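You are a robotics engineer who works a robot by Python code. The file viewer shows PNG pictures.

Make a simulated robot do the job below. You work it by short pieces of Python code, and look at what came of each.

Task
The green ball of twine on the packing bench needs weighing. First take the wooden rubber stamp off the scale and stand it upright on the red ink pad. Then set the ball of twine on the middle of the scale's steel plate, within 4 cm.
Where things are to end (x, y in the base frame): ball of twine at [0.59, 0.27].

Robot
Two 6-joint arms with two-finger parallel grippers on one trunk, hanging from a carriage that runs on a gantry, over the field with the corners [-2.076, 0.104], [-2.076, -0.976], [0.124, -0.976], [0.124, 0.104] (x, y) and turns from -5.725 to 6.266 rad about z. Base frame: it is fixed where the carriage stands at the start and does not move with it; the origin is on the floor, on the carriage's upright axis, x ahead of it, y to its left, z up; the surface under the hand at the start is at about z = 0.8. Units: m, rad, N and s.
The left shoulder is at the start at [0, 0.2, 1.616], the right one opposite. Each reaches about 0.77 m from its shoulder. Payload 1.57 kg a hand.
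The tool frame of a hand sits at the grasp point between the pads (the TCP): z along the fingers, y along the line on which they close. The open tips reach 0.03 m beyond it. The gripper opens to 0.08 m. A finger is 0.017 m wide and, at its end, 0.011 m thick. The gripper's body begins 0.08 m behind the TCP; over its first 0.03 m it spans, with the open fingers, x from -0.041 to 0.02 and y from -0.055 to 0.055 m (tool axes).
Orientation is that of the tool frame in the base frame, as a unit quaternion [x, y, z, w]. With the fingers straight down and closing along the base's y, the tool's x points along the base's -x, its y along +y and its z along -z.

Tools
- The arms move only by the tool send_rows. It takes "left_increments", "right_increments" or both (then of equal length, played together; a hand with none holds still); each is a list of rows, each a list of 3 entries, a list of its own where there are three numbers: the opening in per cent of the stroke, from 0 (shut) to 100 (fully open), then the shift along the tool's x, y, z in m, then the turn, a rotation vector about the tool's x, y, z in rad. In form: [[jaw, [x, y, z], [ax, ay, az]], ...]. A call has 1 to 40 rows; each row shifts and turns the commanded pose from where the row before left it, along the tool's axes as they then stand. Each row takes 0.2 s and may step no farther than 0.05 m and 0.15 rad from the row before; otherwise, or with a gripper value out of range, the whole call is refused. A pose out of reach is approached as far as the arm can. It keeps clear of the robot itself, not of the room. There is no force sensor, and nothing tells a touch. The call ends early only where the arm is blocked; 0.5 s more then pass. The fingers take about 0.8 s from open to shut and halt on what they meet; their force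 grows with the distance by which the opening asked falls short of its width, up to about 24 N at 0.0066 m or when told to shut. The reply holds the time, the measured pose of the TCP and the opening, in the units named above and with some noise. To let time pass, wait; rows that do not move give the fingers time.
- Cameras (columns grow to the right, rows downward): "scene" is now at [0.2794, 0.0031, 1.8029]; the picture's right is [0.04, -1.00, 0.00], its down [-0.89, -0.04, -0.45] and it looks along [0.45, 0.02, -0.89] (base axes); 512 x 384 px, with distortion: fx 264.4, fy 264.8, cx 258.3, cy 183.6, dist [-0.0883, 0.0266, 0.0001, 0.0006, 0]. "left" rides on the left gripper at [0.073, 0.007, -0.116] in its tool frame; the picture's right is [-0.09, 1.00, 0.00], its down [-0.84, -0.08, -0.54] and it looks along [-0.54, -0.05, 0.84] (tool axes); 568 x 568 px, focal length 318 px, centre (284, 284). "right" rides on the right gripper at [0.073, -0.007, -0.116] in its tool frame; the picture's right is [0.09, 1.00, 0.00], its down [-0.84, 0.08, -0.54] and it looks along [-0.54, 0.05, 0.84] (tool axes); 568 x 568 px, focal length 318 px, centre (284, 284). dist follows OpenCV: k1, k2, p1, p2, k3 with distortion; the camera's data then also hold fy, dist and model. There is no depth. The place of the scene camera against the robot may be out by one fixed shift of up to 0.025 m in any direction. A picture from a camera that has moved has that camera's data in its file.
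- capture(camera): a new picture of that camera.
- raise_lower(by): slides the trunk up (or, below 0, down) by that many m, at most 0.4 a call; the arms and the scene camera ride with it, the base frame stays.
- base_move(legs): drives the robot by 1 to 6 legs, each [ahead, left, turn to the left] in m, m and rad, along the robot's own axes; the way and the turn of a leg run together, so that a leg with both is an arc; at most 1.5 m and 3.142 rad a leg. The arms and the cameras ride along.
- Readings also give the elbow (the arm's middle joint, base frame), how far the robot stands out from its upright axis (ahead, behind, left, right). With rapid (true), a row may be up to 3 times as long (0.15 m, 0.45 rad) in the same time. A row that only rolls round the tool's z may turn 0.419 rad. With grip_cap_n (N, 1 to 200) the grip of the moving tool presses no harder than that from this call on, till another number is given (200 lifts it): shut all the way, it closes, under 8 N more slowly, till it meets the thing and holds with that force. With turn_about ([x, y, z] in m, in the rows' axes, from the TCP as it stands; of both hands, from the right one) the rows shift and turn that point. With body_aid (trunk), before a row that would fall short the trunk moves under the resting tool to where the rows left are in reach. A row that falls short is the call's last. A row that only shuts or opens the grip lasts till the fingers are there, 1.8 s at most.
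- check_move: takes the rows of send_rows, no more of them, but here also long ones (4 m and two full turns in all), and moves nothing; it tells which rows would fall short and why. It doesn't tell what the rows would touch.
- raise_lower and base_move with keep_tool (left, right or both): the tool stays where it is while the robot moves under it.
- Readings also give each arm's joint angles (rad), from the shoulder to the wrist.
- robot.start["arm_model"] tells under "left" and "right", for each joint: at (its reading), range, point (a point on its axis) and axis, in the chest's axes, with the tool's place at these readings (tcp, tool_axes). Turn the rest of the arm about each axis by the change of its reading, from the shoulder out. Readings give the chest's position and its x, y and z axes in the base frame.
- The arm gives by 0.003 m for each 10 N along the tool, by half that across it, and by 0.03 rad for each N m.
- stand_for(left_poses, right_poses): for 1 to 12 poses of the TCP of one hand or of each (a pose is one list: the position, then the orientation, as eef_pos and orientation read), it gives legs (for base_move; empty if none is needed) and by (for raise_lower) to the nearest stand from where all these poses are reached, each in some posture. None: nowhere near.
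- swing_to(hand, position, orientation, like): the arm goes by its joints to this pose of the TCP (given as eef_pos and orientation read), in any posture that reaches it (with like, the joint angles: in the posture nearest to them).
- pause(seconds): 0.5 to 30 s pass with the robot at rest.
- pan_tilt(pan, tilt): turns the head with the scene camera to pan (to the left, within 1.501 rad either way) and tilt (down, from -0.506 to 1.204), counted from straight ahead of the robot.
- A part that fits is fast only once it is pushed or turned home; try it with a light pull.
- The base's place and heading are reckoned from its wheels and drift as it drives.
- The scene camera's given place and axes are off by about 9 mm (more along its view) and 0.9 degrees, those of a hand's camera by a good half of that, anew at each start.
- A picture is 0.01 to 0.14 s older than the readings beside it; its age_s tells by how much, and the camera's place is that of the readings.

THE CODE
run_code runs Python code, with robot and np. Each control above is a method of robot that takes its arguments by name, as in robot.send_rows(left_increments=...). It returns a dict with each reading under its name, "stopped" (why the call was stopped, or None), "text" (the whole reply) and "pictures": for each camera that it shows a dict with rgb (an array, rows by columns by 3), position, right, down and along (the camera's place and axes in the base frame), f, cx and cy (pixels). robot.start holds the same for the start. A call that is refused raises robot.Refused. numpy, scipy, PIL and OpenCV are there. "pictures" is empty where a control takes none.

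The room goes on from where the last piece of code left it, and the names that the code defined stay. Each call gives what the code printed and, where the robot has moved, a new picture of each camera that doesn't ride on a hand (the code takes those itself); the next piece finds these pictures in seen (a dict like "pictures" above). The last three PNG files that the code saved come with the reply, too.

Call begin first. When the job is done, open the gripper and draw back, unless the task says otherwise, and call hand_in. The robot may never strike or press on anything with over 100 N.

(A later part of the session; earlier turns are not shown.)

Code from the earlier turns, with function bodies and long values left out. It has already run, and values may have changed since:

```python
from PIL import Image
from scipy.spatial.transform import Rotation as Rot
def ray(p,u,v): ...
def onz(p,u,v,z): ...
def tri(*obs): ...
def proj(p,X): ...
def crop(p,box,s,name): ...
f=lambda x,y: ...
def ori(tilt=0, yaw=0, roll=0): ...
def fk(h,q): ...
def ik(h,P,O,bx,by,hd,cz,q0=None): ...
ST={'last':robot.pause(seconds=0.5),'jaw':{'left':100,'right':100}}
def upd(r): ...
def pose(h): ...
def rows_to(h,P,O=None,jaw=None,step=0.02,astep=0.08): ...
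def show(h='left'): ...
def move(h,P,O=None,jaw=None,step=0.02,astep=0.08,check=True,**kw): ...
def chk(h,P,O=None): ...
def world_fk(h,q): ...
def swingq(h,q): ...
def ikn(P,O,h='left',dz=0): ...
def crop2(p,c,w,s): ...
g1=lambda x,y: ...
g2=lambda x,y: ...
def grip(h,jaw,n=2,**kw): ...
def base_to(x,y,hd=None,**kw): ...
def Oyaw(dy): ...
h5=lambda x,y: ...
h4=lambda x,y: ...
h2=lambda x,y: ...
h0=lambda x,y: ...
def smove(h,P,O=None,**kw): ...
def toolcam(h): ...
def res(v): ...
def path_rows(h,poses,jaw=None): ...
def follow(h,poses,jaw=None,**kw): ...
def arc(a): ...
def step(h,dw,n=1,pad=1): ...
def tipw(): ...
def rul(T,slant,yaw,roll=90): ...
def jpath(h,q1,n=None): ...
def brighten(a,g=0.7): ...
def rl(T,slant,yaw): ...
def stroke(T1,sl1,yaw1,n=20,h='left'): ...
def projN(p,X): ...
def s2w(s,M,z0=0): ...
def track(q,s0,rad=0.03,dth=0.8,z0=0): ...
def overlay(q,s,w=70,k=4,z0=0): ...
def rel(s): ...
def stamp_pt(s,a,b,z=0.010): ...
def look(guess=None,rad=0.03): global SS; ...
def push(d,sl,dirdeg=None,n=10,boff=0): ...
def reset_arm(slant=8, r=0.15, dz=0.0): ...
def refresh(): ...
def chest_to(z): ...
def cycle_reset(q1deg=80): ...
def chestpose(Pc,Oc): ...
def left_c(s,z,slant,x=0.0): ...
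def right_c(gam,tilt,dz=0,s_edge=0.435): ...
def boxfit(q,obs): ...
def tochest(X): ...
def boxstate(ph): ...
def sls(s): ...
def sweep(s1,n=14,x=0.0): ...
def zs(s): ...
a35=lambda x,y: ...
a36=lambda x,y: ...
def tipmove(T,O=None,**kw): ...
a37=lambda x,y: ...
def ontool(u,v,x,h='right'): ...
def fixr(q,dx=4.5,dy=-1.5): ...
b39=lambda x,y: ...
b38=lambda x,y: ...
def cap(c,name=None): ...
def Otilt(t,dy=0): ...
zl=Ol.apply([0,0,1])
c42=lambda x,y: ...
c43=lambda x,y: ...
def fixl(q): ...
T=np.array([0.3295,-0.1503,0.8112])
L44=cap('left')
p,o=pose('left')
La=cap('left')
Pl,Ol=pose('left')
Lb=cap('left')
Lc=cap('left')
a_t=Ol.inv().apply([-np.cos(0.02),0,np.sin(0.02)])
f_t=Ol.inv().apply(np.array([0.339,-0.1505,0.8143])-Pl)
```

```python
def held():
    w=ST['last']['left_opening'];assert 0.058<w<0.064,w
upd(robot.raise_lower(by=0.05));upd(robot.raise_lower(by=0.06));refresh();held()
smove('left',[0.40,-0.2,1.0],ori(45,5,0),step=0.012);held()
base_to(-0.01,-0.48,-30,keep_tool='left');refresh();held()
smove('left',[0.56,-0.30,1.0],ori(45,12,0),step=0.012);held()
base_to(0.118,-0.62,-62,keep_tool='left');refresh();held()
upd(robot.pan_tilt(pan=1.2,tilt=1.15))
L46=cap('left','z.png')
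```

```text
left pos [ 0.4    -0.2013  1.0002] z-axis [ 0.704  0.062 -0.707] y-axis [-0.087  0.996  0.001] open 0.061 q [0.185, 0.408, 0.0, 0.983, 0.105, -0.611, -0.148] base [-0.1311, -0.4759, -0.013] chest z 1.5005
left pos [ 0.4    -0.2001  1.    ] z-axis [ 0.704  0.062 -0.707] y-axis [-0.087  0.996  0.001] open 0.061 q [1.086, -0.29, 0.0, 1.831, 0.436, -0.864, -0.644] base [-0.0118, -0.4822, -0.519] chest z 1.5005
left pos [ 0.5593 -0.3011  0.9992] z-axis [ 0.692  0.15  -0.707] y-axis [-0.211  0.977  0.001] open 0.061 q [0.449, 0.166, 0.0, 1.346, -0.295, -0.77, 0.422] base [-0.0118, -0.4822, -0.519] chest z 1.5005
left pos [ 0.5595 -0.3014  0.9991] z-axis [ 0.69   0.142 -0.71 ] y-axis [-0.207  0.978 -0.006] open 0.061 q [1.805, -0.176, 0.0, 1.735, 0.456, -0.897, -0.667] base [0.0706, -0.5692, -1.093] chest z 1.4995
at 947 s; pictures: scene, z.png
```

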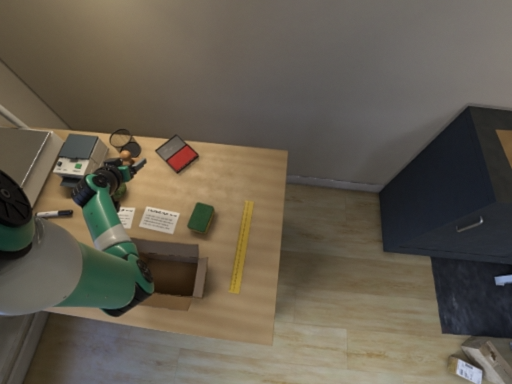

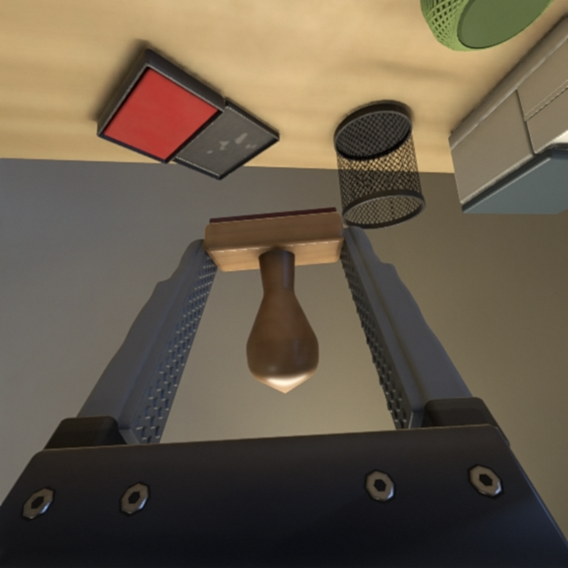

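```python
smove('left',[0.62,-0.42,0.985],ori(44,30,0),step=0.012);refresh();held()
L47=cap('left')
base_to(0.118,-0.62,keep_tool='left');refresh();held()
smove('left',[0.655,-0.425,0.925],ori(41,51,0),step=0.01,astep=0.05);refresh();held()
L48=cap('left')
Image.fromarray(np.hstack([L47['rgb'],L48['rgb']])).save('z.png')
X=[0.69,-0.384,0.81]
Image.fromarray(np.hstack([crop2(L47,proj(L47,X),110,3),crop2(L48,proj(L48,X),110,3)])).save('z2.png')
```

```text
left pos [ 0.6206 -0.4191  0.9862] z-axis [ 0.601  0.348 -0.72 ] y-axis [-0.498  0.867  0.004] open 0.061 q [0.993, -0.073, 0.0, 1.585, -0.534, -0.92, 0.815] base [0.0706, -0.5693, -1.093] chest z 1.4995
left pos [ 0.6208 -0.421   0.9855] z-axis [ 0.602  0.347 -0.719] y-axis [-0.496  0.868  0.004] open 0.061 q [1.229, -0.227, 0.0, 1.73, -0.372, -0.808, 0.543] base [0.1134, -0.6166, -1.09] chest z 1.5002
left pos [ 0.6539 -0.4243  0.9253] z-axis [ 0.412  0.512 -0.754] y-axis [-0.778  0.629  0.002] open 0.061 q [1.04, 0.086, 0.0, 1.164, -0.733, -0.922, 1.3] base [0.1135, -0.6166, -1.09] chest z 1.5002
box (156, -21, 376, 199) scale 3
box (161, 34, 381, 254) scale 3
at 957 s; pictures: scene, z.png, z2.png
```

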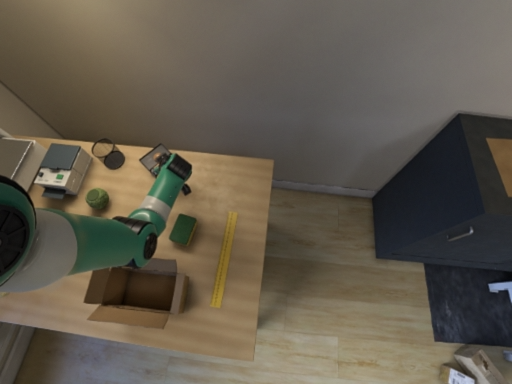

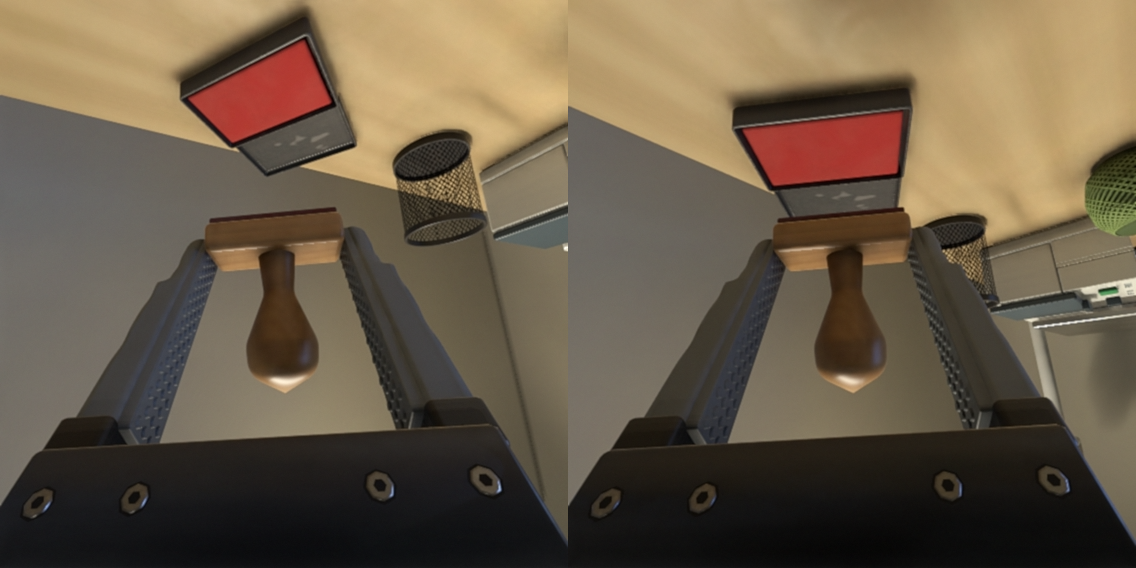

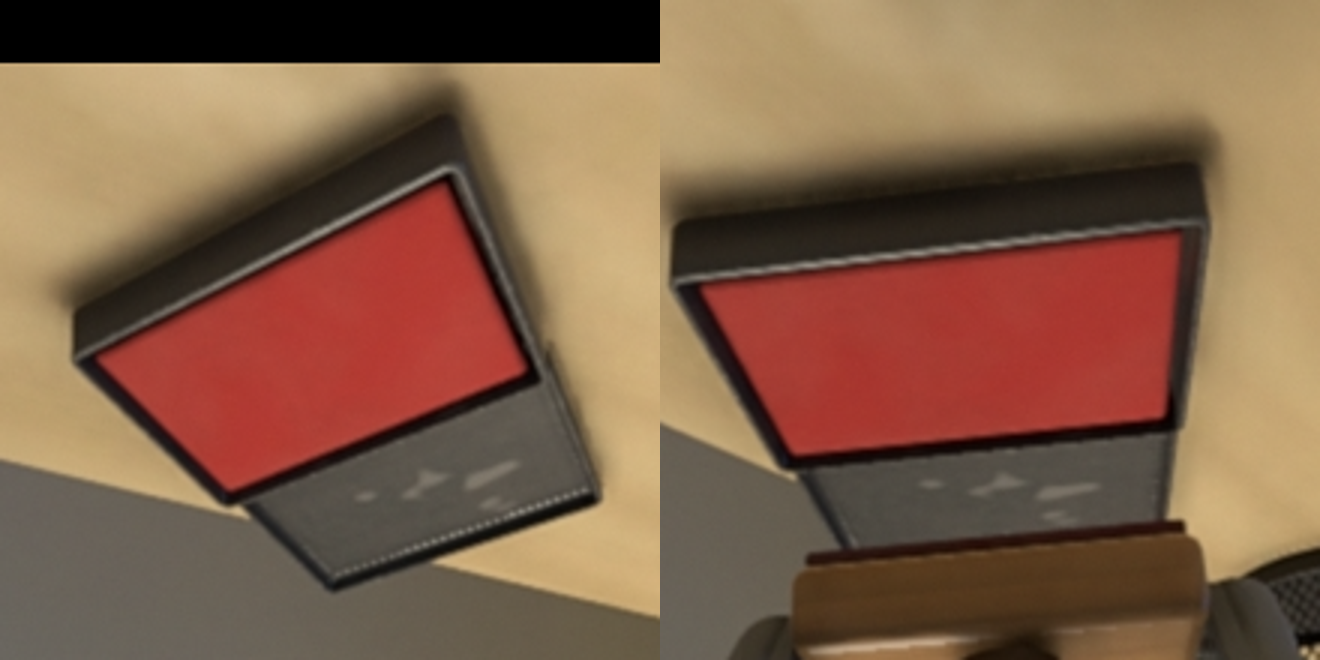

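```python
d47=lambda x,y:(L47,156+x/3-0.33,-21+y/3-0.33)
d48=lambda x,y:(L48,161+(x-660)/3-0.33,34+y/3-0.33)
C={}
for n,a,b,c in [('felt far R',(231,491),(792,456),(165,162)),('felt far L',(528,370),(1165,416),(217,110)),('felt near R',(96,356),(699,285),(104,134)),('felt near L',(448,180),(1182,232),(149,68)),('rim near R',(76,358),(674,283),(99,135)),('rim near L',(457,169),(1205,220),(146,64)),('bottom near R',(76,313),(678,224),(97,121)),('bottom near L',(450,113),(1198,163),(146,48))]:
    C[n]=tri(d47(*a),d48(*b),(fixl(L46),*c));print(n,tri(d47(*a),d48(*b)),C[n],onz(*d48(*b),0.812).round(4))
p,o=pose('left');print('face',p+o.apply(f_t),'axis',o.apply(a_t))
```

```text
felt far R (array([ 0.7617, -0.389 ,  0.8085]), [0.0005, 0.0005]) (array([ 0.76  , -0.39  ,  0.8106]), [0.0011, 0.0004, 0.0011]) [ 0.7581 -0.3917  0.812 ]
felt far L (array([ 0.6797, -0.3289,  0.8111]), [0.0, 0.0]) (array([ 0.6796, -0.3289,  0.8109]), [0.0002, 0.0002, 0.0004]) [ 0.6791 -0.33    0.812 ]
felt near R (array([ 0.7219, -0.4395,  0.8091]), [0.0004, 0.0004]) (array([ 0.7215, -0.4396,  0.8091]), [0.0002, 0.0007, 0.0006]) [ 0.7196 -0.4408  0.812 ]
felt near L (array([ 0.6424, -0.3768,  0.8101]), [0.0003, 0.0003]) (array([ 0.6413, -0.3779,  0.811 ]), [0.0004, 0.0009, 0.0011]) [ 0.6418 -0.3784  0.812 ]
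rim near R (array([ 0.7227, -0.4445,  0.811 ]), [0.0006, 0.0006]) (array([ 0.7229, -0.4444,  0.8101]), [0.0, 0.0012, 0.0011]) [ 0.7226 -0.4448  0.812 ]
rim near L (array([ 0.6369, -0.3781,  0.8129]), [0.0004, 0.0004]) (array([ 0.6361, -0.3787,  0.8132]), [0.001, 0.0003, 0.0012]) [ 0.6369 -0.3776  0.812 ]
bottom near R (array([ 0.7221, -0.4446,  0.7967]), [0.0003, 0.0003]) (array([ 0.72  , -0.4454,  0.7976]), [0.0008, 0.0012, 0.0019]) [ 0.7083 -0.4516  0.812 ]
bottom near L (array([ 0.6359, -0.3791,  0.7996]), [0.0, 0.0]) (array([ 0.6356, -0.3791,  0.799 ]), [0.0005, 0.0006, 0.0011]) [ 0.6307 -0.3899  0.812 ]
face [ 0.66392447 -0.41244826  0.89254201] axis [-0.02566118 -0.02526137  0.99935147]
at 957 s; pictures: none, as the robot has not moved
```

```python
O0=ori(39,52.5,0);a=O0.apply(a_t);ax=np.cross(a,[0,0,1]);Op=Rot.from_rotvec(ax)*O0;print(Op.apply(a_t))
FC=np.array([0.7006,-0.3841,0.812])
def face():
    p,o=pose('left');print('face',(p+o.apply(f_t)).round(4),'axis',o.apply(a_t).round(3));return p+o.apply(f_t)
for dz,c in [(0.07,0),(0.015,-0.05),(0,-0.05)]: print(ikn(FC+[0,0,dz]-Op.apply(f_t),Op,dz=c))
smove('left',FC+[0,0,0.07]-Op.apply(f_t),Op,step=0.008,astep=0.04);refresh();face()
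upd(robot.raise_lower(by=-0.045));refresh();face()
smove('left',FC+[0,0,0.015]-Op.apply(f_t),Op,step=0.004,astep=0.04);refresh();face();held()
L49=cap('left');Image.fromarray(crop2(L49,(279,230),150,3)).save('z.png')
```

```text
[-2.37358598e-08  1.29122031e-08  1.00000000e+00]
(array([ 1.15,  0.29,  0.  ,  0.85, -0.73, -0.8 ,  1.29]), 0.0)
(array([ 1.15,  0.3 ,  0.  ,  0.8 , -0.75, -0.78,  1.32]), 0.0)
(array([ 1.15,  0.37,  0.  ,  0.6 , -0.86, -0.69,  1.47]), 0.0)
left pos [ 0.6931 -0.3957  0.9159] z-axis [ 0.384  0.5   -0.776] y-axis [-0.794  0.608 -0.   ] open 0.061 q [1.145, 0.284, 0.0, 0.859, -0.728, -0.805, 1.292] base [0.1135, -0.6166, -1.09] chest z 1.5002
face [ 0.7019 -0.3845  0.8826] axis [-0.002  0.002  1.   ]
face [ 0.7008 -0.385   0.8384] axis [-0.004  0.002  1.   ]
left pos [ 0.6918 -0.3946  0.8592] z-axis [ 0.376  0.5   -0.78 ] y-axis [-0.793  0.609  0.008] open 0.061 q [1.15, 0.337, 0.0, 0.71, -0.787, -0.738, 1.372] base [0.1135, -0.6166, -1.09] chest z 1.4557
face [ 0.7004 -0.3833  0.8259] axis [0.004 0.001 1.   ]
box (129, 80, 429, 380) scale 3
at 963 s; pictures: scene, z.png
```

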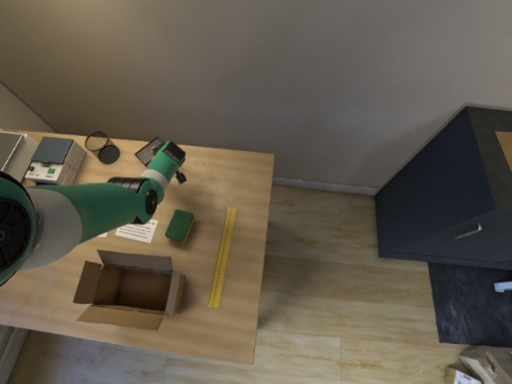

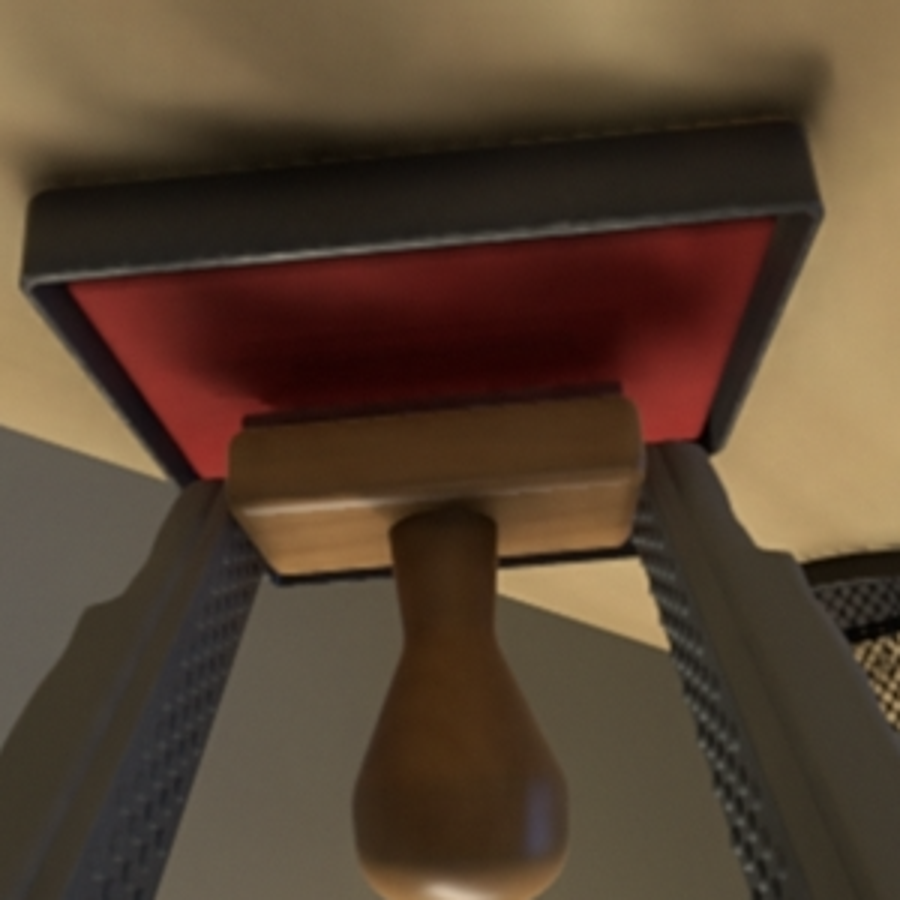

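```python
upd(robot.raise_lower(by=-0.008));refresh();zc=face()[2];ims=[]
for i in range(7):
    step('left',[0,0,-0.002]);refresh();zc-=0.002;z=face()[2];print(i,round(zc,4))
    ims.append(crop2(cap('left'),(279,200),90,3))
    if z-zc>0.0015 or zc<0.807: break
Image.fromarray(np.hstack(ims[-3:])).save('z.png');show()
```

```text
face [ 0.7012 -0.3827  0.8175] axis [0.004 0.001 1.   ]
face [ 0.6997 -0.3828  0.815 ] axis [0.004 0.001 1.   ]
0 0.8155
box (189, 110, 369, 290) scale 3
face [ 0.7023 -0.383   0.8146] axis [0.003 0.003 1.   ]
1 0.8135
box (189, 110, 369, 290) scale 3
face [ 0.7027 -0.383   0.8143] axis [-0.002 -0.001  1.   ]
2 0.8115
box (189, 110, 369, 290) scale 3
left pos [ 0.6938 -0.3943  0.8476] z-axis [ 0.38   0.503 -0.776] y-axis [-0.795  0.607  0.004] open 0.061 q [1.145, 0.351, 0.0, 0.663, -0.827, -0.716, 1.424] base [0.1135, -0.6166, -1.09] chest z 1.4471
at 967 s; pictures: scene, z.png
```

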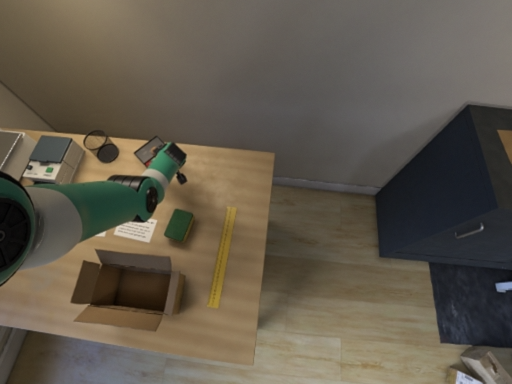

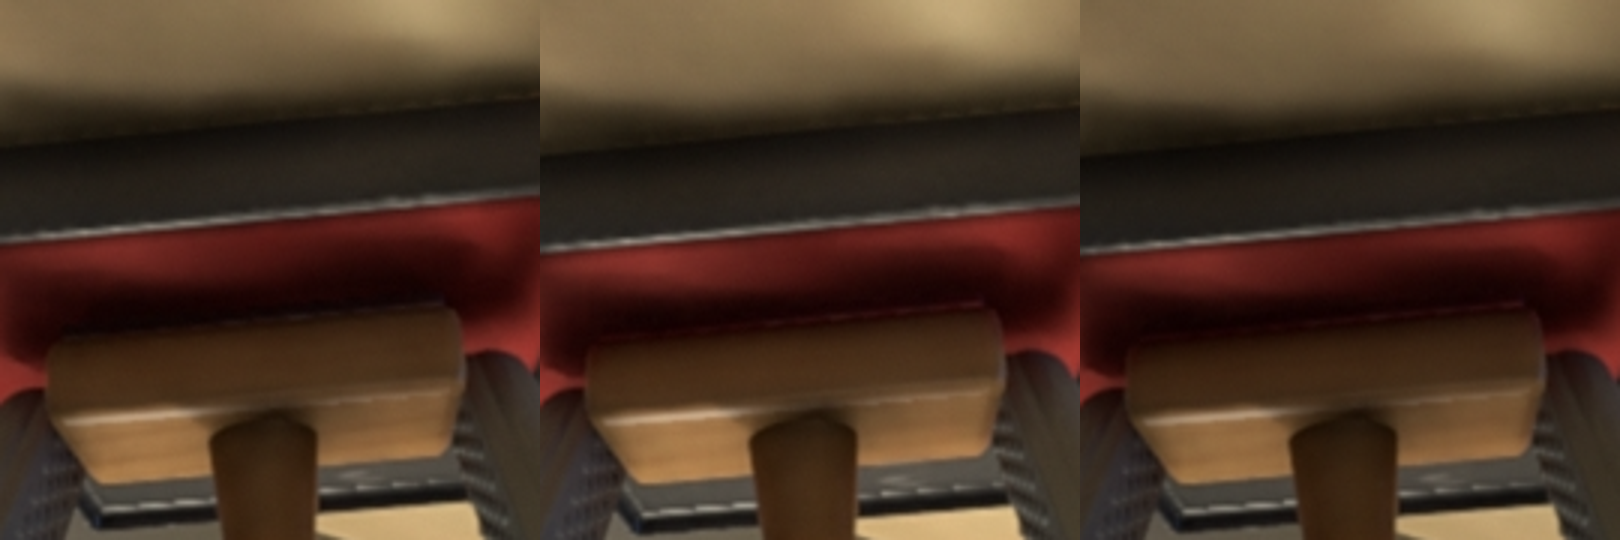

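```python
step('left',[0,0,0.0025]);refresh();face()
grip('left',90,4);refresh();La=cap('left')
p,o=pose('left')
smove('left',p+[0,0,0.008]-0.004*o.apply([0,0,1]),o,step=0.003)
grip('left',100,2)
smove('left',p-0.075*o.apply([0,0,1])+[0,0,0.01],o,step=0.008);upd(robot.pause(seconds=2))
L50=cap('left')
Image.fromarray(np.hstack([La['rgb'],L50['rgb']])).save('z.png')
```

```text
face [ 0.702  -0.3831  0.8146] axis [0.005 0.002 1.   ]
left pos [ 0.6919 -0.3943  0.8468] z-axis [ 0.374  0.5   -0.781] y-axis [-0.795  0.607  0.008] open 0.0719 q [1.15, 0.351, 0.0, 0.665, -0.812, -0.717, 1.407] base [0.1135, -0.6166, -1.09] chest z 1.4471
left pos [ 0.6908 -0.3968  0.8591] z-axis [ 0.375  0.498 -0.782] y-axis [-0.794  0.608  0.006] open 0.0719 q [1.143, 0.293, 0.0, 0.824, -0.738, -0.792, 1.309] base [0.1135, -0.6166, -1.09] chest z 1.4471
left pos [ 0.6908 -0.3968  0.8591] z-axis [ 0.375  0.498 -0.782] y-axis [-0.794  0.608  0.006] open 0.08 q [1.143, 0.293, 0.0, 0.824, -0.738, -0.792, 1.309] base [0.1135, -0.6166, -1.09] chest z 1.4471
left hand would fall short: row 3, 4, 5, 6 (row 3: joint 5 at its end (1 is at the shoulder); short by 0.003 m and 0.0 rad; another posture of the arm reaches the last pose; with body_aid the robot looks for a place from which the rows are in reach)
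Traceback (most recent call last):
  File "code117", line 7, in <module>
    smove('left',p-0.075*o.apply([0,0,1])+[0,0,0.01],o,step=0.008);upd(robot.pause(seconds=2))
    ~~~~~^^^^^^^^^^^^^^^^^^^^^^^^^^^^^^^^^^^^^^^^^^^^^^^^^^^^^^^^^
  File "code25", line 5, in smove
    print(r['text'][:500]);raise RuntimeError('not in reach')
                           ^^^^^^^^^^^^^^^^^^^^^^^^^^^^^^^^^^
RuntimeError: not in reach
at 972 s; pictures: scene
```

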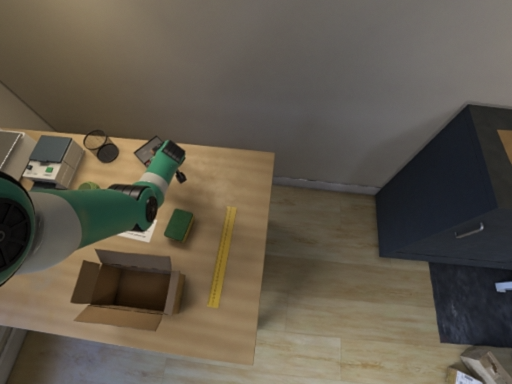

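```python
upd(robot.raise_lower(by=0.05));upd(robot.pause(seconds=1));Lb=cap('left')
upd(robot.raise_lower(by=0.07));upd(robot.pause(seconds=2));show()
L50=cap('left')
Image.fromarray(np.hstack([La['rgb'],Lb['rgb'],L50['rgb']])).save('z.png')
```

```text
left pos [ 0.6917 -0.3968  0.9779] z-axis [ 0.375  0.498 -0.782] y-axis [-0.794  0.608  0.006] open 0.08 q [1.143, 0.29, 0.0, 0.834, -0.733, -0.799, 1.304] base [0.1135, -0.6166, -1.09] chest z 1.5667
at 978 s; pictures: scene, z.png
```

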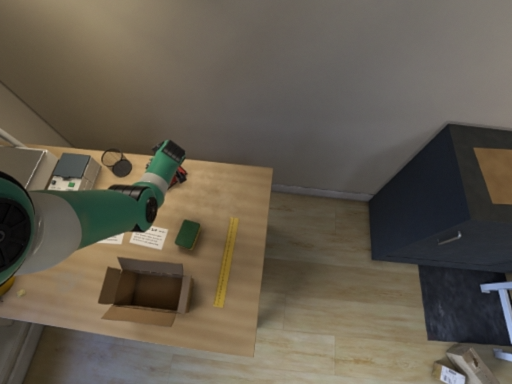

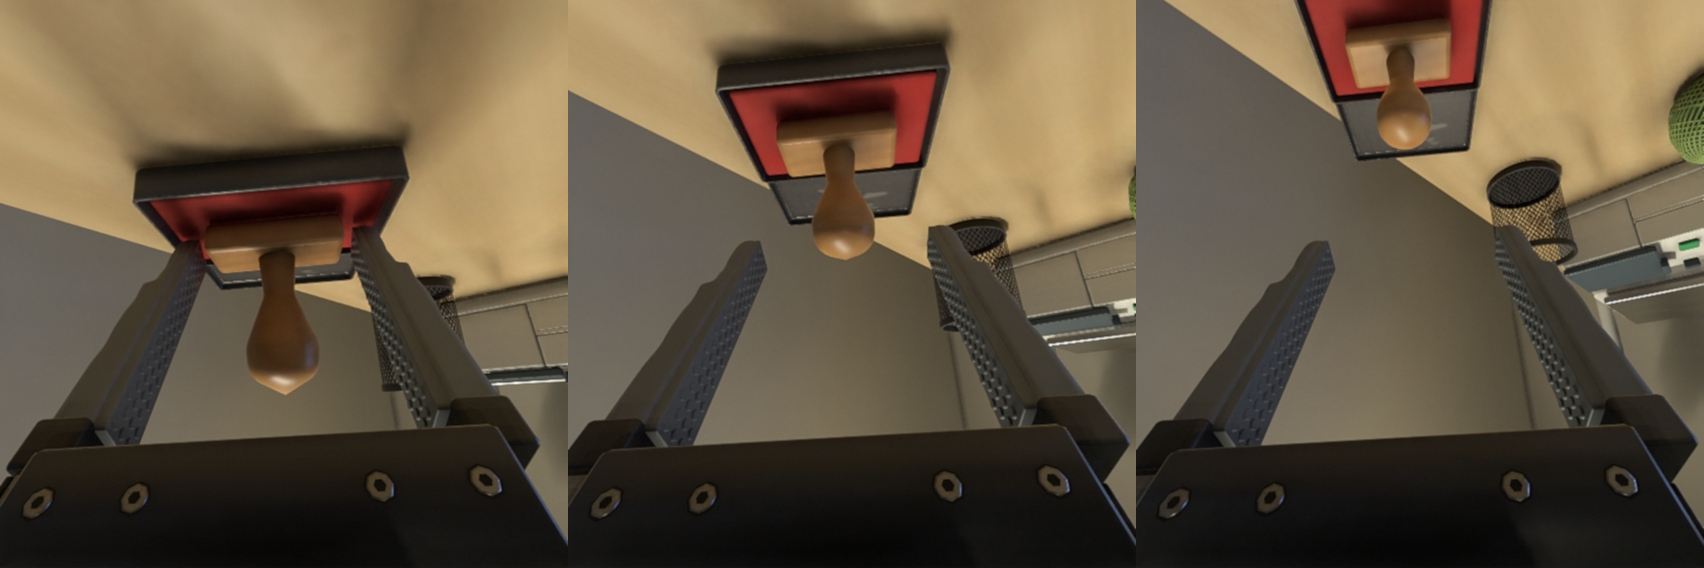

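```python
chest_to(1.632)
smove('left',[0.62,-0.42,1.06],ori(40,15,0));refresh()
base_to(0.10,-0.34,-35);refresh()
upd(robot.pan_tilt(pan=0.6,tilt=1.2))
smove('left',[0.50,-0.24,0.98],ori(30,20,0));refresh();T1=cap('left')
chest_to(1.55)
smove('left',[0.50,-0.125,0.915],ori(30,-25,0));refresh();T2=cap('left')
smove('left',[0.495,-0.18,0.905],ori(30,0,0));refresh();T3=cap('left')
Image.fromarray(np.hstack([T1['rgb'],T2['rgb'],T3['rgb']])).save('z.png')
```

```text
left pos [ 0.6204 -0.4204  1.06  ] z-axis [ 0.623  0.165 -0.765] y-axis [-0.254  0.967  0.002] open 0.08 q [1.436, -0.161, 0.0, 1.459, 0.094, -0.602, -0.143] base [0.1135, -0.6166, -1.09] chest z 1.631
left pos [0.4625 0.0652 1.0593] z-axis [ 0.477  0.433 -0.765] y-axis [-0.67   0.742  0.002] open 0.08 q [1.436, -0.161, 0.0, 1.459, 0.093, -0.604, -0.141] base [0.1017, -0.3394, -0.621] chest z 1.6321
left pos [ 0.5004 -0.2399  0.9811] z-axis [ 0.473  0.173 -0.864] y-axis [-0.341  0.94   0.002] open 0.08 q [0.103, -0.04, 0.0, 1.054, -0.597, -0.747, 1.251] base [0.1017, -0.3389, -0.621] chest z 1.6321
left pos [ 0.5003 -0.1256  0.9141] z-axis [ 0.454 -0.217 -0.864] y-axis [ 0.424  0.906 -0.005] open 0.08 q [1.133, -0.066, 0.0, 1.166, 0.574, -0.866, -1.278] base [0.1017, -0.3389, -0.621] chest z 1.5493
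left pos [ 0.4933 -0.1808  0.9046] z-axis [ 0.497  0.006 -0.868] y-axis [-0.002  1.     0.006] open 0.08 q [0.6, -0.182, 0.0, 1.239, -0.028, -0.539, 0.04] base [0.1017, -0.3389, -0.621] chest z 1.5493
at 1003 s; pictures: scene, z.png
```

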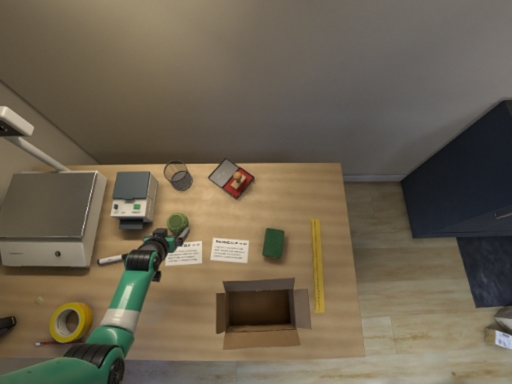

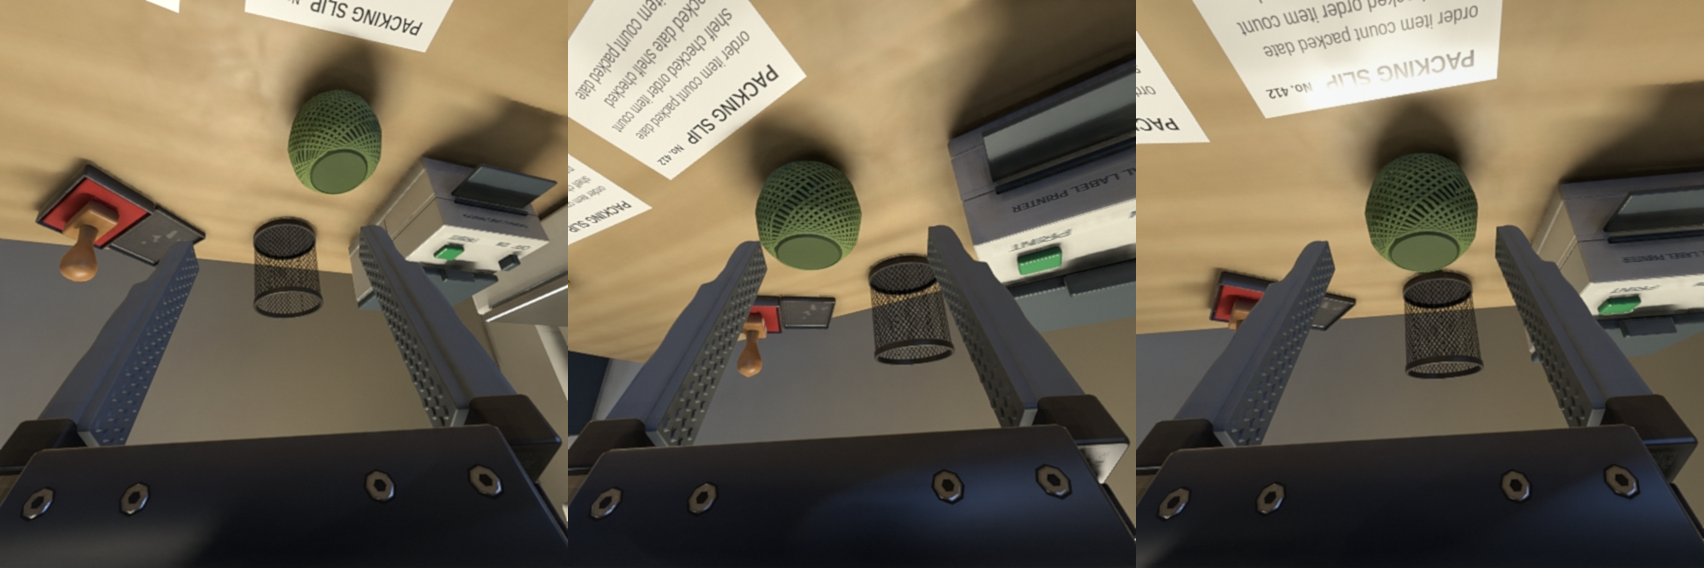

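```python
print('top',tri((T1,338,170),(T2,239,251),(T3,290,249)))
Cc,e=tri((T1,335,140),(T2,240,214),(T3,285.5,209.5));print('centre',Cc,e)
for q,a,b in [(T1,(288,144),(382,136)),(T2,(187,217),(293,212)),(T3,(229,213),(342,206))]:
    o,d1=ray(q,*a);_,d2=ray(q,*b);print('dia',2*np.linalg.norm(Cc-o)*np.sin(np.arccos(d1@d2)/2))
print('paper corner',tri((T1,425,52),(T2,238,76),(T3,361,78)))
Image.fromarray(crop2(T3,(286,212),80,5)).save('z.png')
```

```text
top (array([ 0.54  , -0.1752,  0.8586]), [0.0003, 0.0002, 0.0004])
centre [ 0.5384 -0.175   0.8278] [0.0008, 0.0008, 0.0008]
dia 0.07365457732970476
dia 0.07456377540778206
dia 0.07417903345011777
paper corner (array([ 0.4748, -0.1298,  0.7992]), [0.0007, 0.0006, 0.0007])
box (206, 132, 366, 292) scale 5
at 1003 s; pictures: z.png
```

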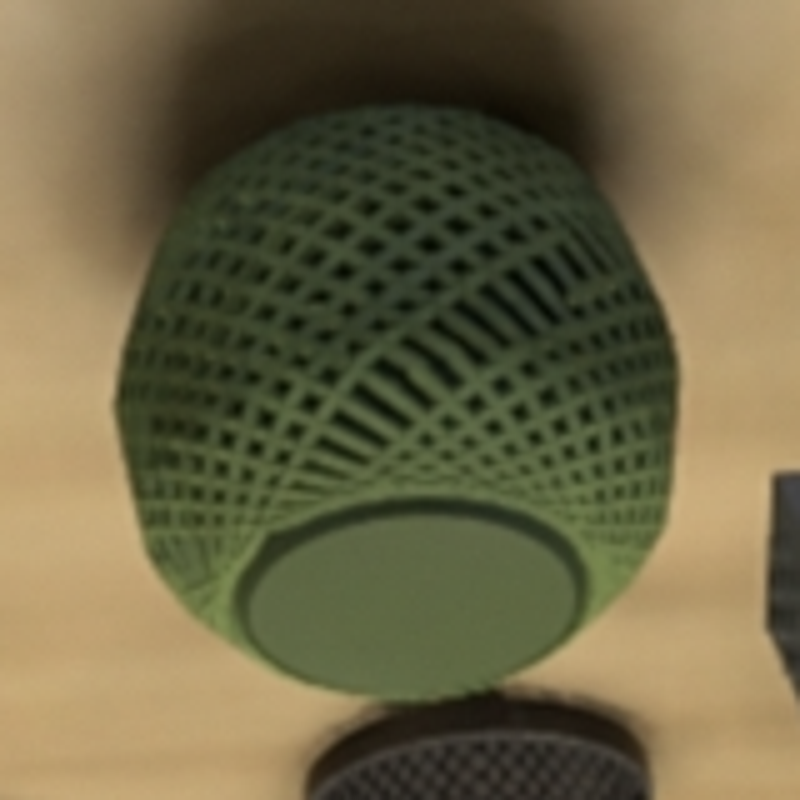

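```python
Ow=ori(28,0,0);zw=Ow.apply([0,0,1]);BC=np.array([0.5392,-0.175,0.829])
chest_to(1.50);refresh()
smove('left',BC-0.06*zw,Ow,step=0.008);refresh()
def ball(q,a,b,D=0.074):
    o,d1=ray(q,*a);_,d2=ray(q,*b);m=(d1+d2)/np.linalg.norm(d1+d2);X=o+m*D/2/np.sin(np.arccos(d1@d2)/2)
    p,oo=pose('left');print('ball',X.round(4),'in tool',oo.inv().apply(X-p).round(4));return X
T4=cap('left');Image.fromarray(brighten(crop2(T4,(279,240),130,3))).save('z.png')
```

```text
left pos [ 0.5119 -0.1748  0.881 ] z-axis [ 0.471 -0.005 -0.882] y-axis [-0.     1.    -0.006] open 0.08 q [0.642, -0.173, 0.0, 1.372, 0.026, -0.707, -0.038] base [0.1017, -0.3389, -0.621] chest z 1.5009
box (149, 110, 409, 370) scale 3
at 1006 s; pictures: scene, z.png
```

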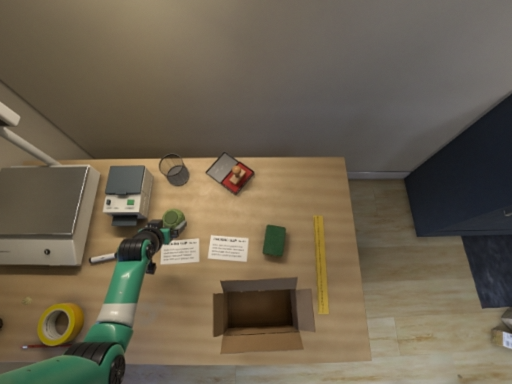

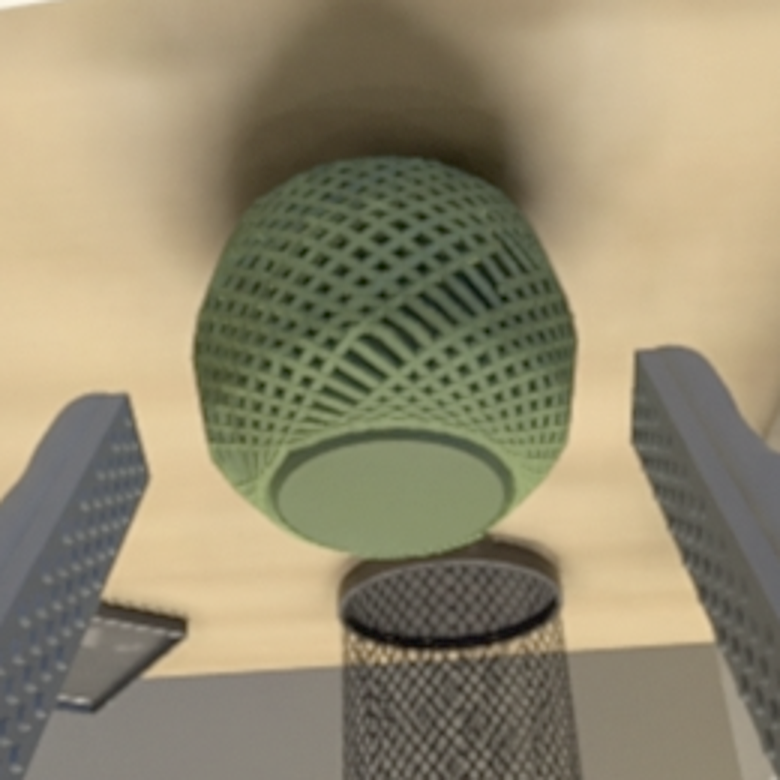

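```python
k=lambda x,y:(149+x/3-0.33,110+y/3-0.33)
X=ball(T4,k(193,366),k(577,336))
p,o=pose('left')
print('finger mid',[o.inv().apply(onz(T4,*k(*uv),(p+o.apply([0,0,0.03]))[2])-p).round(4) for uv in [(138,435),(634,397)]])
BC=np.array([(X[0]+0.5392)/2,X[1],0.829])
smove('left',BC-0.033*zw,Ow,step=0.005);refresh();Ta=cap('left')
Image.fromarray(brighten(crop2(Ta,(279,260),130,3))).save('z.png')
```

```text
ball [ 0.5391 -0.1754  0.8289] in tool [ 0.0007 -0.0004  0.0587]
finger mid [array([ 0.0013, -0.0429,  0.0296]), array([0.001 , 0.0417, 0.0292])]
left pos [ 0.5225 -0.1754  0.8587] z-axis [ 0.466  0.002 -0.885] y-axis [-0.002  1.     0.001] open 0.08 q [0.632, -0.086, 0.0, 1.178, 0.007, -0.609, -0.016] base [0.1017, -0.3389, -0.621] chest z 1.5009
box (149, 130, 409, 390) scale 3
at 1009 s; pictures: scene, z.png
```

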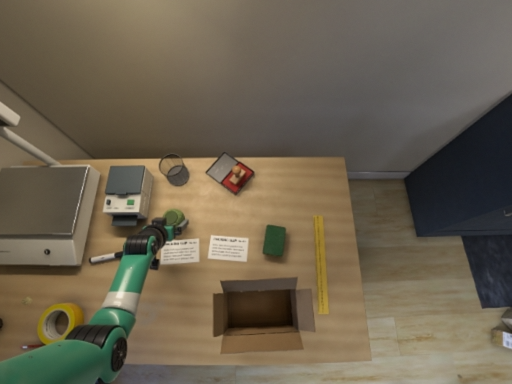

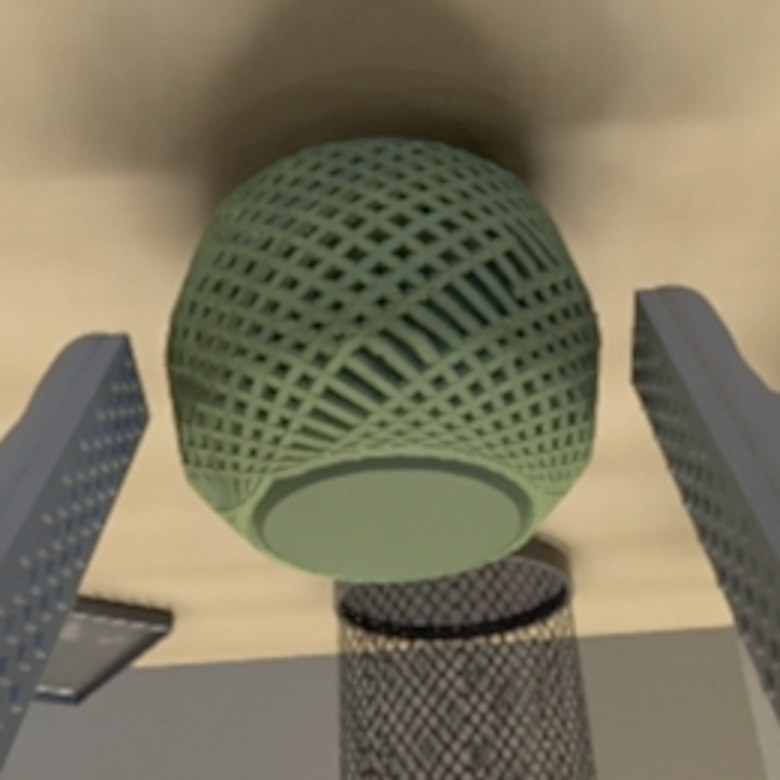

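```python
smove('left',BC-0.007*zw+[0.0005,0,0],Ow,step=0.005);refresh();La=cap('left')
grip('left',0,6,grip_cap_n=200);refresh();Pw,Owm=pose('left');Lb=cap('left')
print(step('left',[0,0,0.012],n=4));refresh();Lc=cap('left');show()
upd(robot.pause(seconds=20));Ld=cap('left');show()
Image.fromarray(brighten(np.hstack([crop2(i,(279,275),120,2) for i in (La,Lb,Lc,Ld)]))).save('z.png')
```

```text
left pos [ 0.5355 -0.1751  0.8364] z-axis [ 0.475  0.002 -0.88 ] y-axis [-0.002  1.     0.001] open 0.08 q [0.63, 0.028, 0.0, 0.913, 0.009, -0.447, -0.017] base [0.1017, -0.3389, -0.621] chest z 1.5009
left pos [ 0.5354 -0.1751  0.8363] z-axis [ 0.475  0.002 -0.88 ] y-axis [-0.002  1.     0.001] open 0.069 q [0.63, 0.028, 0.0, 0.913, 0.009, -0.447, -0.017] base [0.1017, -0.3389, -0.621] chest z 1.5009
[ 0.5359 -0.1747  0.8478]
left pos [ 0.5359 -0.1747  0.8478] z-axis [ 0.471  0.002 -0.882] y-axis [-0.002  1.     0.001] open 0.069 q [0.63, -0.012, 0.0, 1.03, 0.007, -0.525, -0.016] base [0.1017, -0.3389, -0.621] chest z 1.5009
left pos [ 0.536  -0.1747  0.8478] z-axis [ 0.473  0.002 -0.881] y-axis [-0.002  1.     0.001] open 0.069 q [0.63, -0.012, 0.0, 1.03, 0.007, -0.525, -0.016] base [0.1017, -0.3389, -0.621] chest z 1.5009
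box (159, 155, 399, 395) scale 2
box (159, 155, 399, 395) scale 2
box (159, 155, 399, 395) scale 2
box (159, 155, 399, 395) scale 2
at 1035 s; pictures: scene, z.png
```

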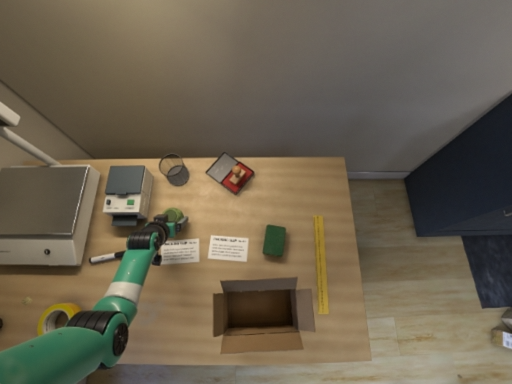

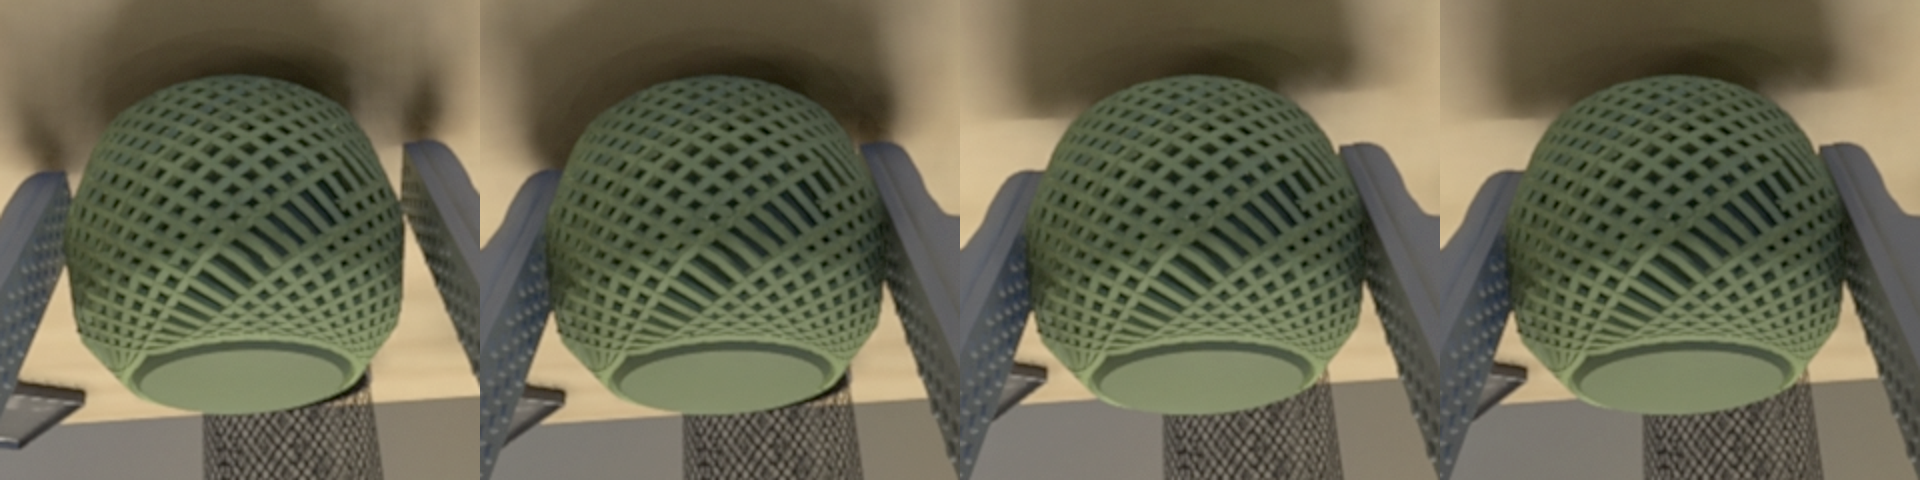

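```python
def heldb():
    w=ST['last']['left_opening'];assert 0.066<w<0.072,w
b_t=Owm.inv().apply(np.array([0.5392,-0.1752,0.800])-Pw)
smove('left',[0.50,-0.175,0.87],Owm,step=0.008);heldb()
upd(robot.raise_lower(by=0.06));upd(robot.raise_lower(by=0.06));refresh();heldb()
smove('left',[0.47,-0.09,0.98],Owm,step=0.01);heldb()
base_to(0.09,-0.14,keep_tool='left');refresh();heldb()
smove('left',[0.49,0.13,0.98],Owm,step=0.012);heldb()
base_to(0.105,0.05,keep_tool='left');refresh();heldb()
smove('left',[0.55,0.27,0.98],Owm,step=0.01);refresh();heldb()
upd(robot.pan_tilt(pan=0.75,tilt=1.15))
L60=cap('left','z.png')
```

```text
left pos [ 0.5004 -0.1741  0.8695] z-axis [ 0.473  0.002 -0.881] y-axis [-0.002  1.     0.001] open 0.069 q [0.635, -0.182, 0.0, 1.318, 0.01, -0.642, -0.023] base [0.1017, -0.3389, -0.621] chest z 1.5009
left pos [ 0.4698 -0.0898  0.9787] z-axis [ 0.473  0.002 -0.881] y-axis [-0.     1.     0.002] open 0.069 q [1.155, -0.18, 0.0, 1.267, 0.387, -0.693, -0.787] base [0.1017, -0.3389, -0.621] chest z 1.6192
left pos [ 0.4706 -0.0889  0.978 ] z-axis [ 0.473  0.    -0.881] y-axis [0. 1. 0.] open 0.069 q [0.016, -0.11, 0.0, 1.201, -0.419, -0.716, 0.866] base [0.0894, -0.1449, -0.614] chest z 1.6216
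left pos [0.4905 0.1287 0.9815] z-axis [ 0.475  0.006 -0.88 ] y-axis [-0.003  1.     0.005] open 0.069 q [1.161, -0.065, 0.0, 1.166, 0.382, -0.7, -0.785] base [0.0894, -0.1449, -0.614] chest z 1.6216
left pos [0.4888 0.1281 0.9812] z-axis [ 0.473 -0.    -0.881] y-axis [0.002 1.    0.   ] open 0.069 q [0.136, -0.147, 0.0, 1.25, -0.351, -0.688, 0.705] base [0.1039, 0.0523, -0.615] chest z 1.6205
left pos [0.5507 0.2696 0.9805] z-axis [ 0.475  0.001 -0.88 ] y-axis [-0.006  1.    -0.001] open 0.069 q [0.866, 0.016, 0.0, 1.068, 0.204, -0.613, -0.382] base [0.1039, 0.0523, -0.615] chest z 1.6205
at 1066 s; pictures: scene, z.png
```

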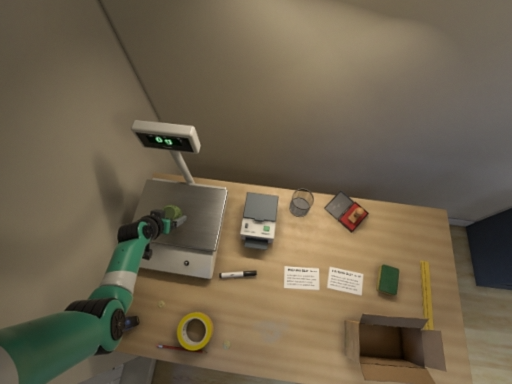

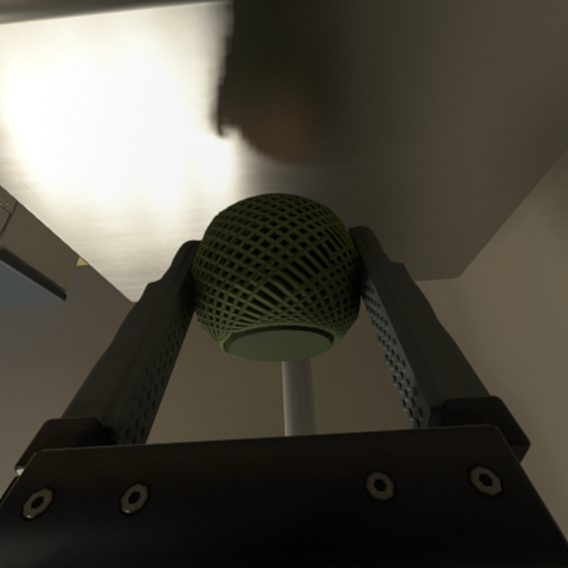

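```python
A=onz(L60,133,303,0.903);B=onz(L60,459,277,0.903);print(A,B,(A+B)/2-[0.114,0,0])
def bot():
    p,o=pose('left');X=p+o.apply(b_t);print('ball bottom',X.round(4));return X
G=np.array([0.591,0.271,0.903])
smove('left',G+[0,0,0.04]-Owm.apply(b_t),Owm,step=0.008);refresh();bot()
upd(robot.raise_lower(by=-0.03));refresh();zc=bot()[2];heldb()
ims=[]
for i in range(8):
    step('left',[0,0,-0.002]);refresh();zc-=0.002;z=bot()[2];print(i,round(zc,4))
    ims.append(crop2(cap('scene'),(166,141),25,5))
    if z-zc>0.0015 or zc<0.9015: break
Image.fromarray(np.hstack(ims)).save('z.png')
```

```text
[0.70830188 0.11444783 0.903     ] [0.70338983 0.43214321 0.903     ] [0.59184585 0.27329552 0.903     ]
left pos [0.5872 0.2721 0.9795] z-axis [ 0.475  0.001 -0.88 ] y-axis [-0.006  1.    -0.001] open 0.069 q [0.836, 0.161, 0.0, 0.873, 0.195, -0.559, -0.356] base [0.1039, 0.0523, -0.615] chest z 1.6205
ball bottom [0.5909 0.2717 0.9429]
ball bottom [0.5919 0.2708 0.9125]
ball bottom [0.5906 0.2721 0.9115]
0 0.9105
box (141, 116, 191, 166) scale 5
ball bottom [0.5918 0.27   0.9087]
1 0.9085
box (141, 116, 191, 166) scale 5
ball bottom [0.5918 0.2706 0.908 ]
2 0.9065
box (141, 116, 191, 166) scale 5
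at 1074 s; pictures: scene, z.png
```

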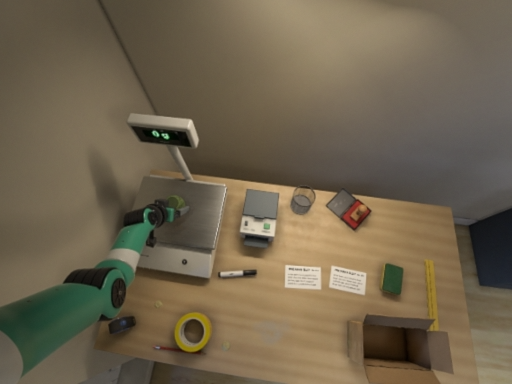

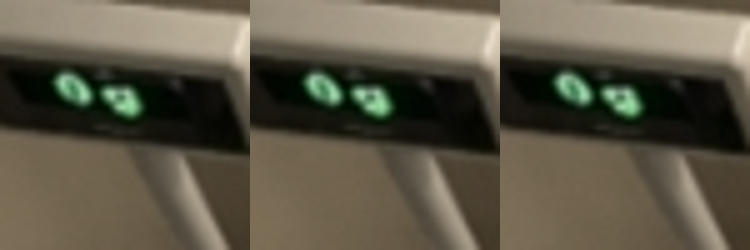

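```python
def disp():
    q=cap('scene');c=q['rgb'][122:148,135:190].astype(int)
    n=int(((c[...,1]-c[...,0])>40).sum());return n,np.array(Image.fromarray(q['rgb']).crop((135,118,190,150)).resize((330,192),Image.BICUBIC))
n0,im=disp();ims=[im]
for i in range(6):
    step('left',[0,0,-0.0015]);upd(robot.pause(seconds=0.8));z=bot()[2];n,im=disp();ims.append(im);print(i,n,n0)
    if n>1.3*n0 or z<0.901: break
Image.fromarray(np.hstack(ims[-5:])).save('z.png')
```

```text
ball bottom [0.5921 0.2709 0.9063]
0 47 46
ball bottom [0.5921 0.2709 0.9045]
1 47 46
ball bottom [0.5923 0.2711 0.9044]
2 82 46
at 1078 s; pictures: scene, z.png
```

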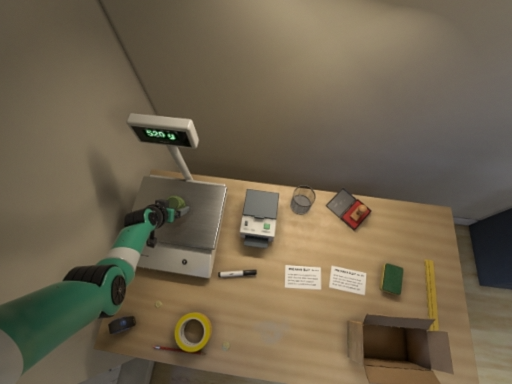

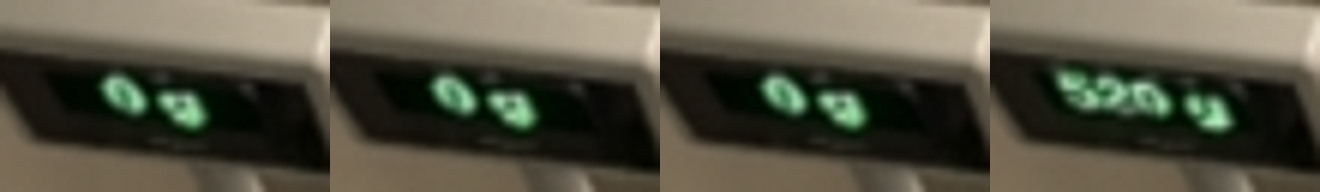

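```python
step('left',[0,0,0.001]);grip('left',100,5);refresh();La=cap('left')
p,o=pose('left')
smove('left',p-0.075*o.apply([0,0,1]),o,step=0.006);upd(robot.pause(seconds=2))
L61=cap('left');n,im=disp()
Image.fromarray(brighten(np.hstack([La['rgb'],L61['rgb']]))).save('z.png');Image.fromarray(im).save('z2.png')
```

```text
left pos [0.5884 0.2721 0.9391] z-axis [ 0.475  0.001 -0.88 ] y-axis [-0.006  1.    -0.001] open 0.0803 q [0.836, 0.208, 0.0, 0.74, 0.225, -0.473, -0.389] base [0.1039, 0.0523, -0.615] chest z 1.5913
left pos [0.5514 0.2718 1.005 ] z-axis [ 0.475  0.001 -0.88 ] y-axis [-0.004  1.    -0.001] open 0.0803 q [0.869, -0.08, 0.0, 1.435, 0.154, -0.878, -0.318] base [0.1039, 0.0523, -0.615] chest z 1.5913
at 1086 s; pictures: scene, z.png, z2.png
```

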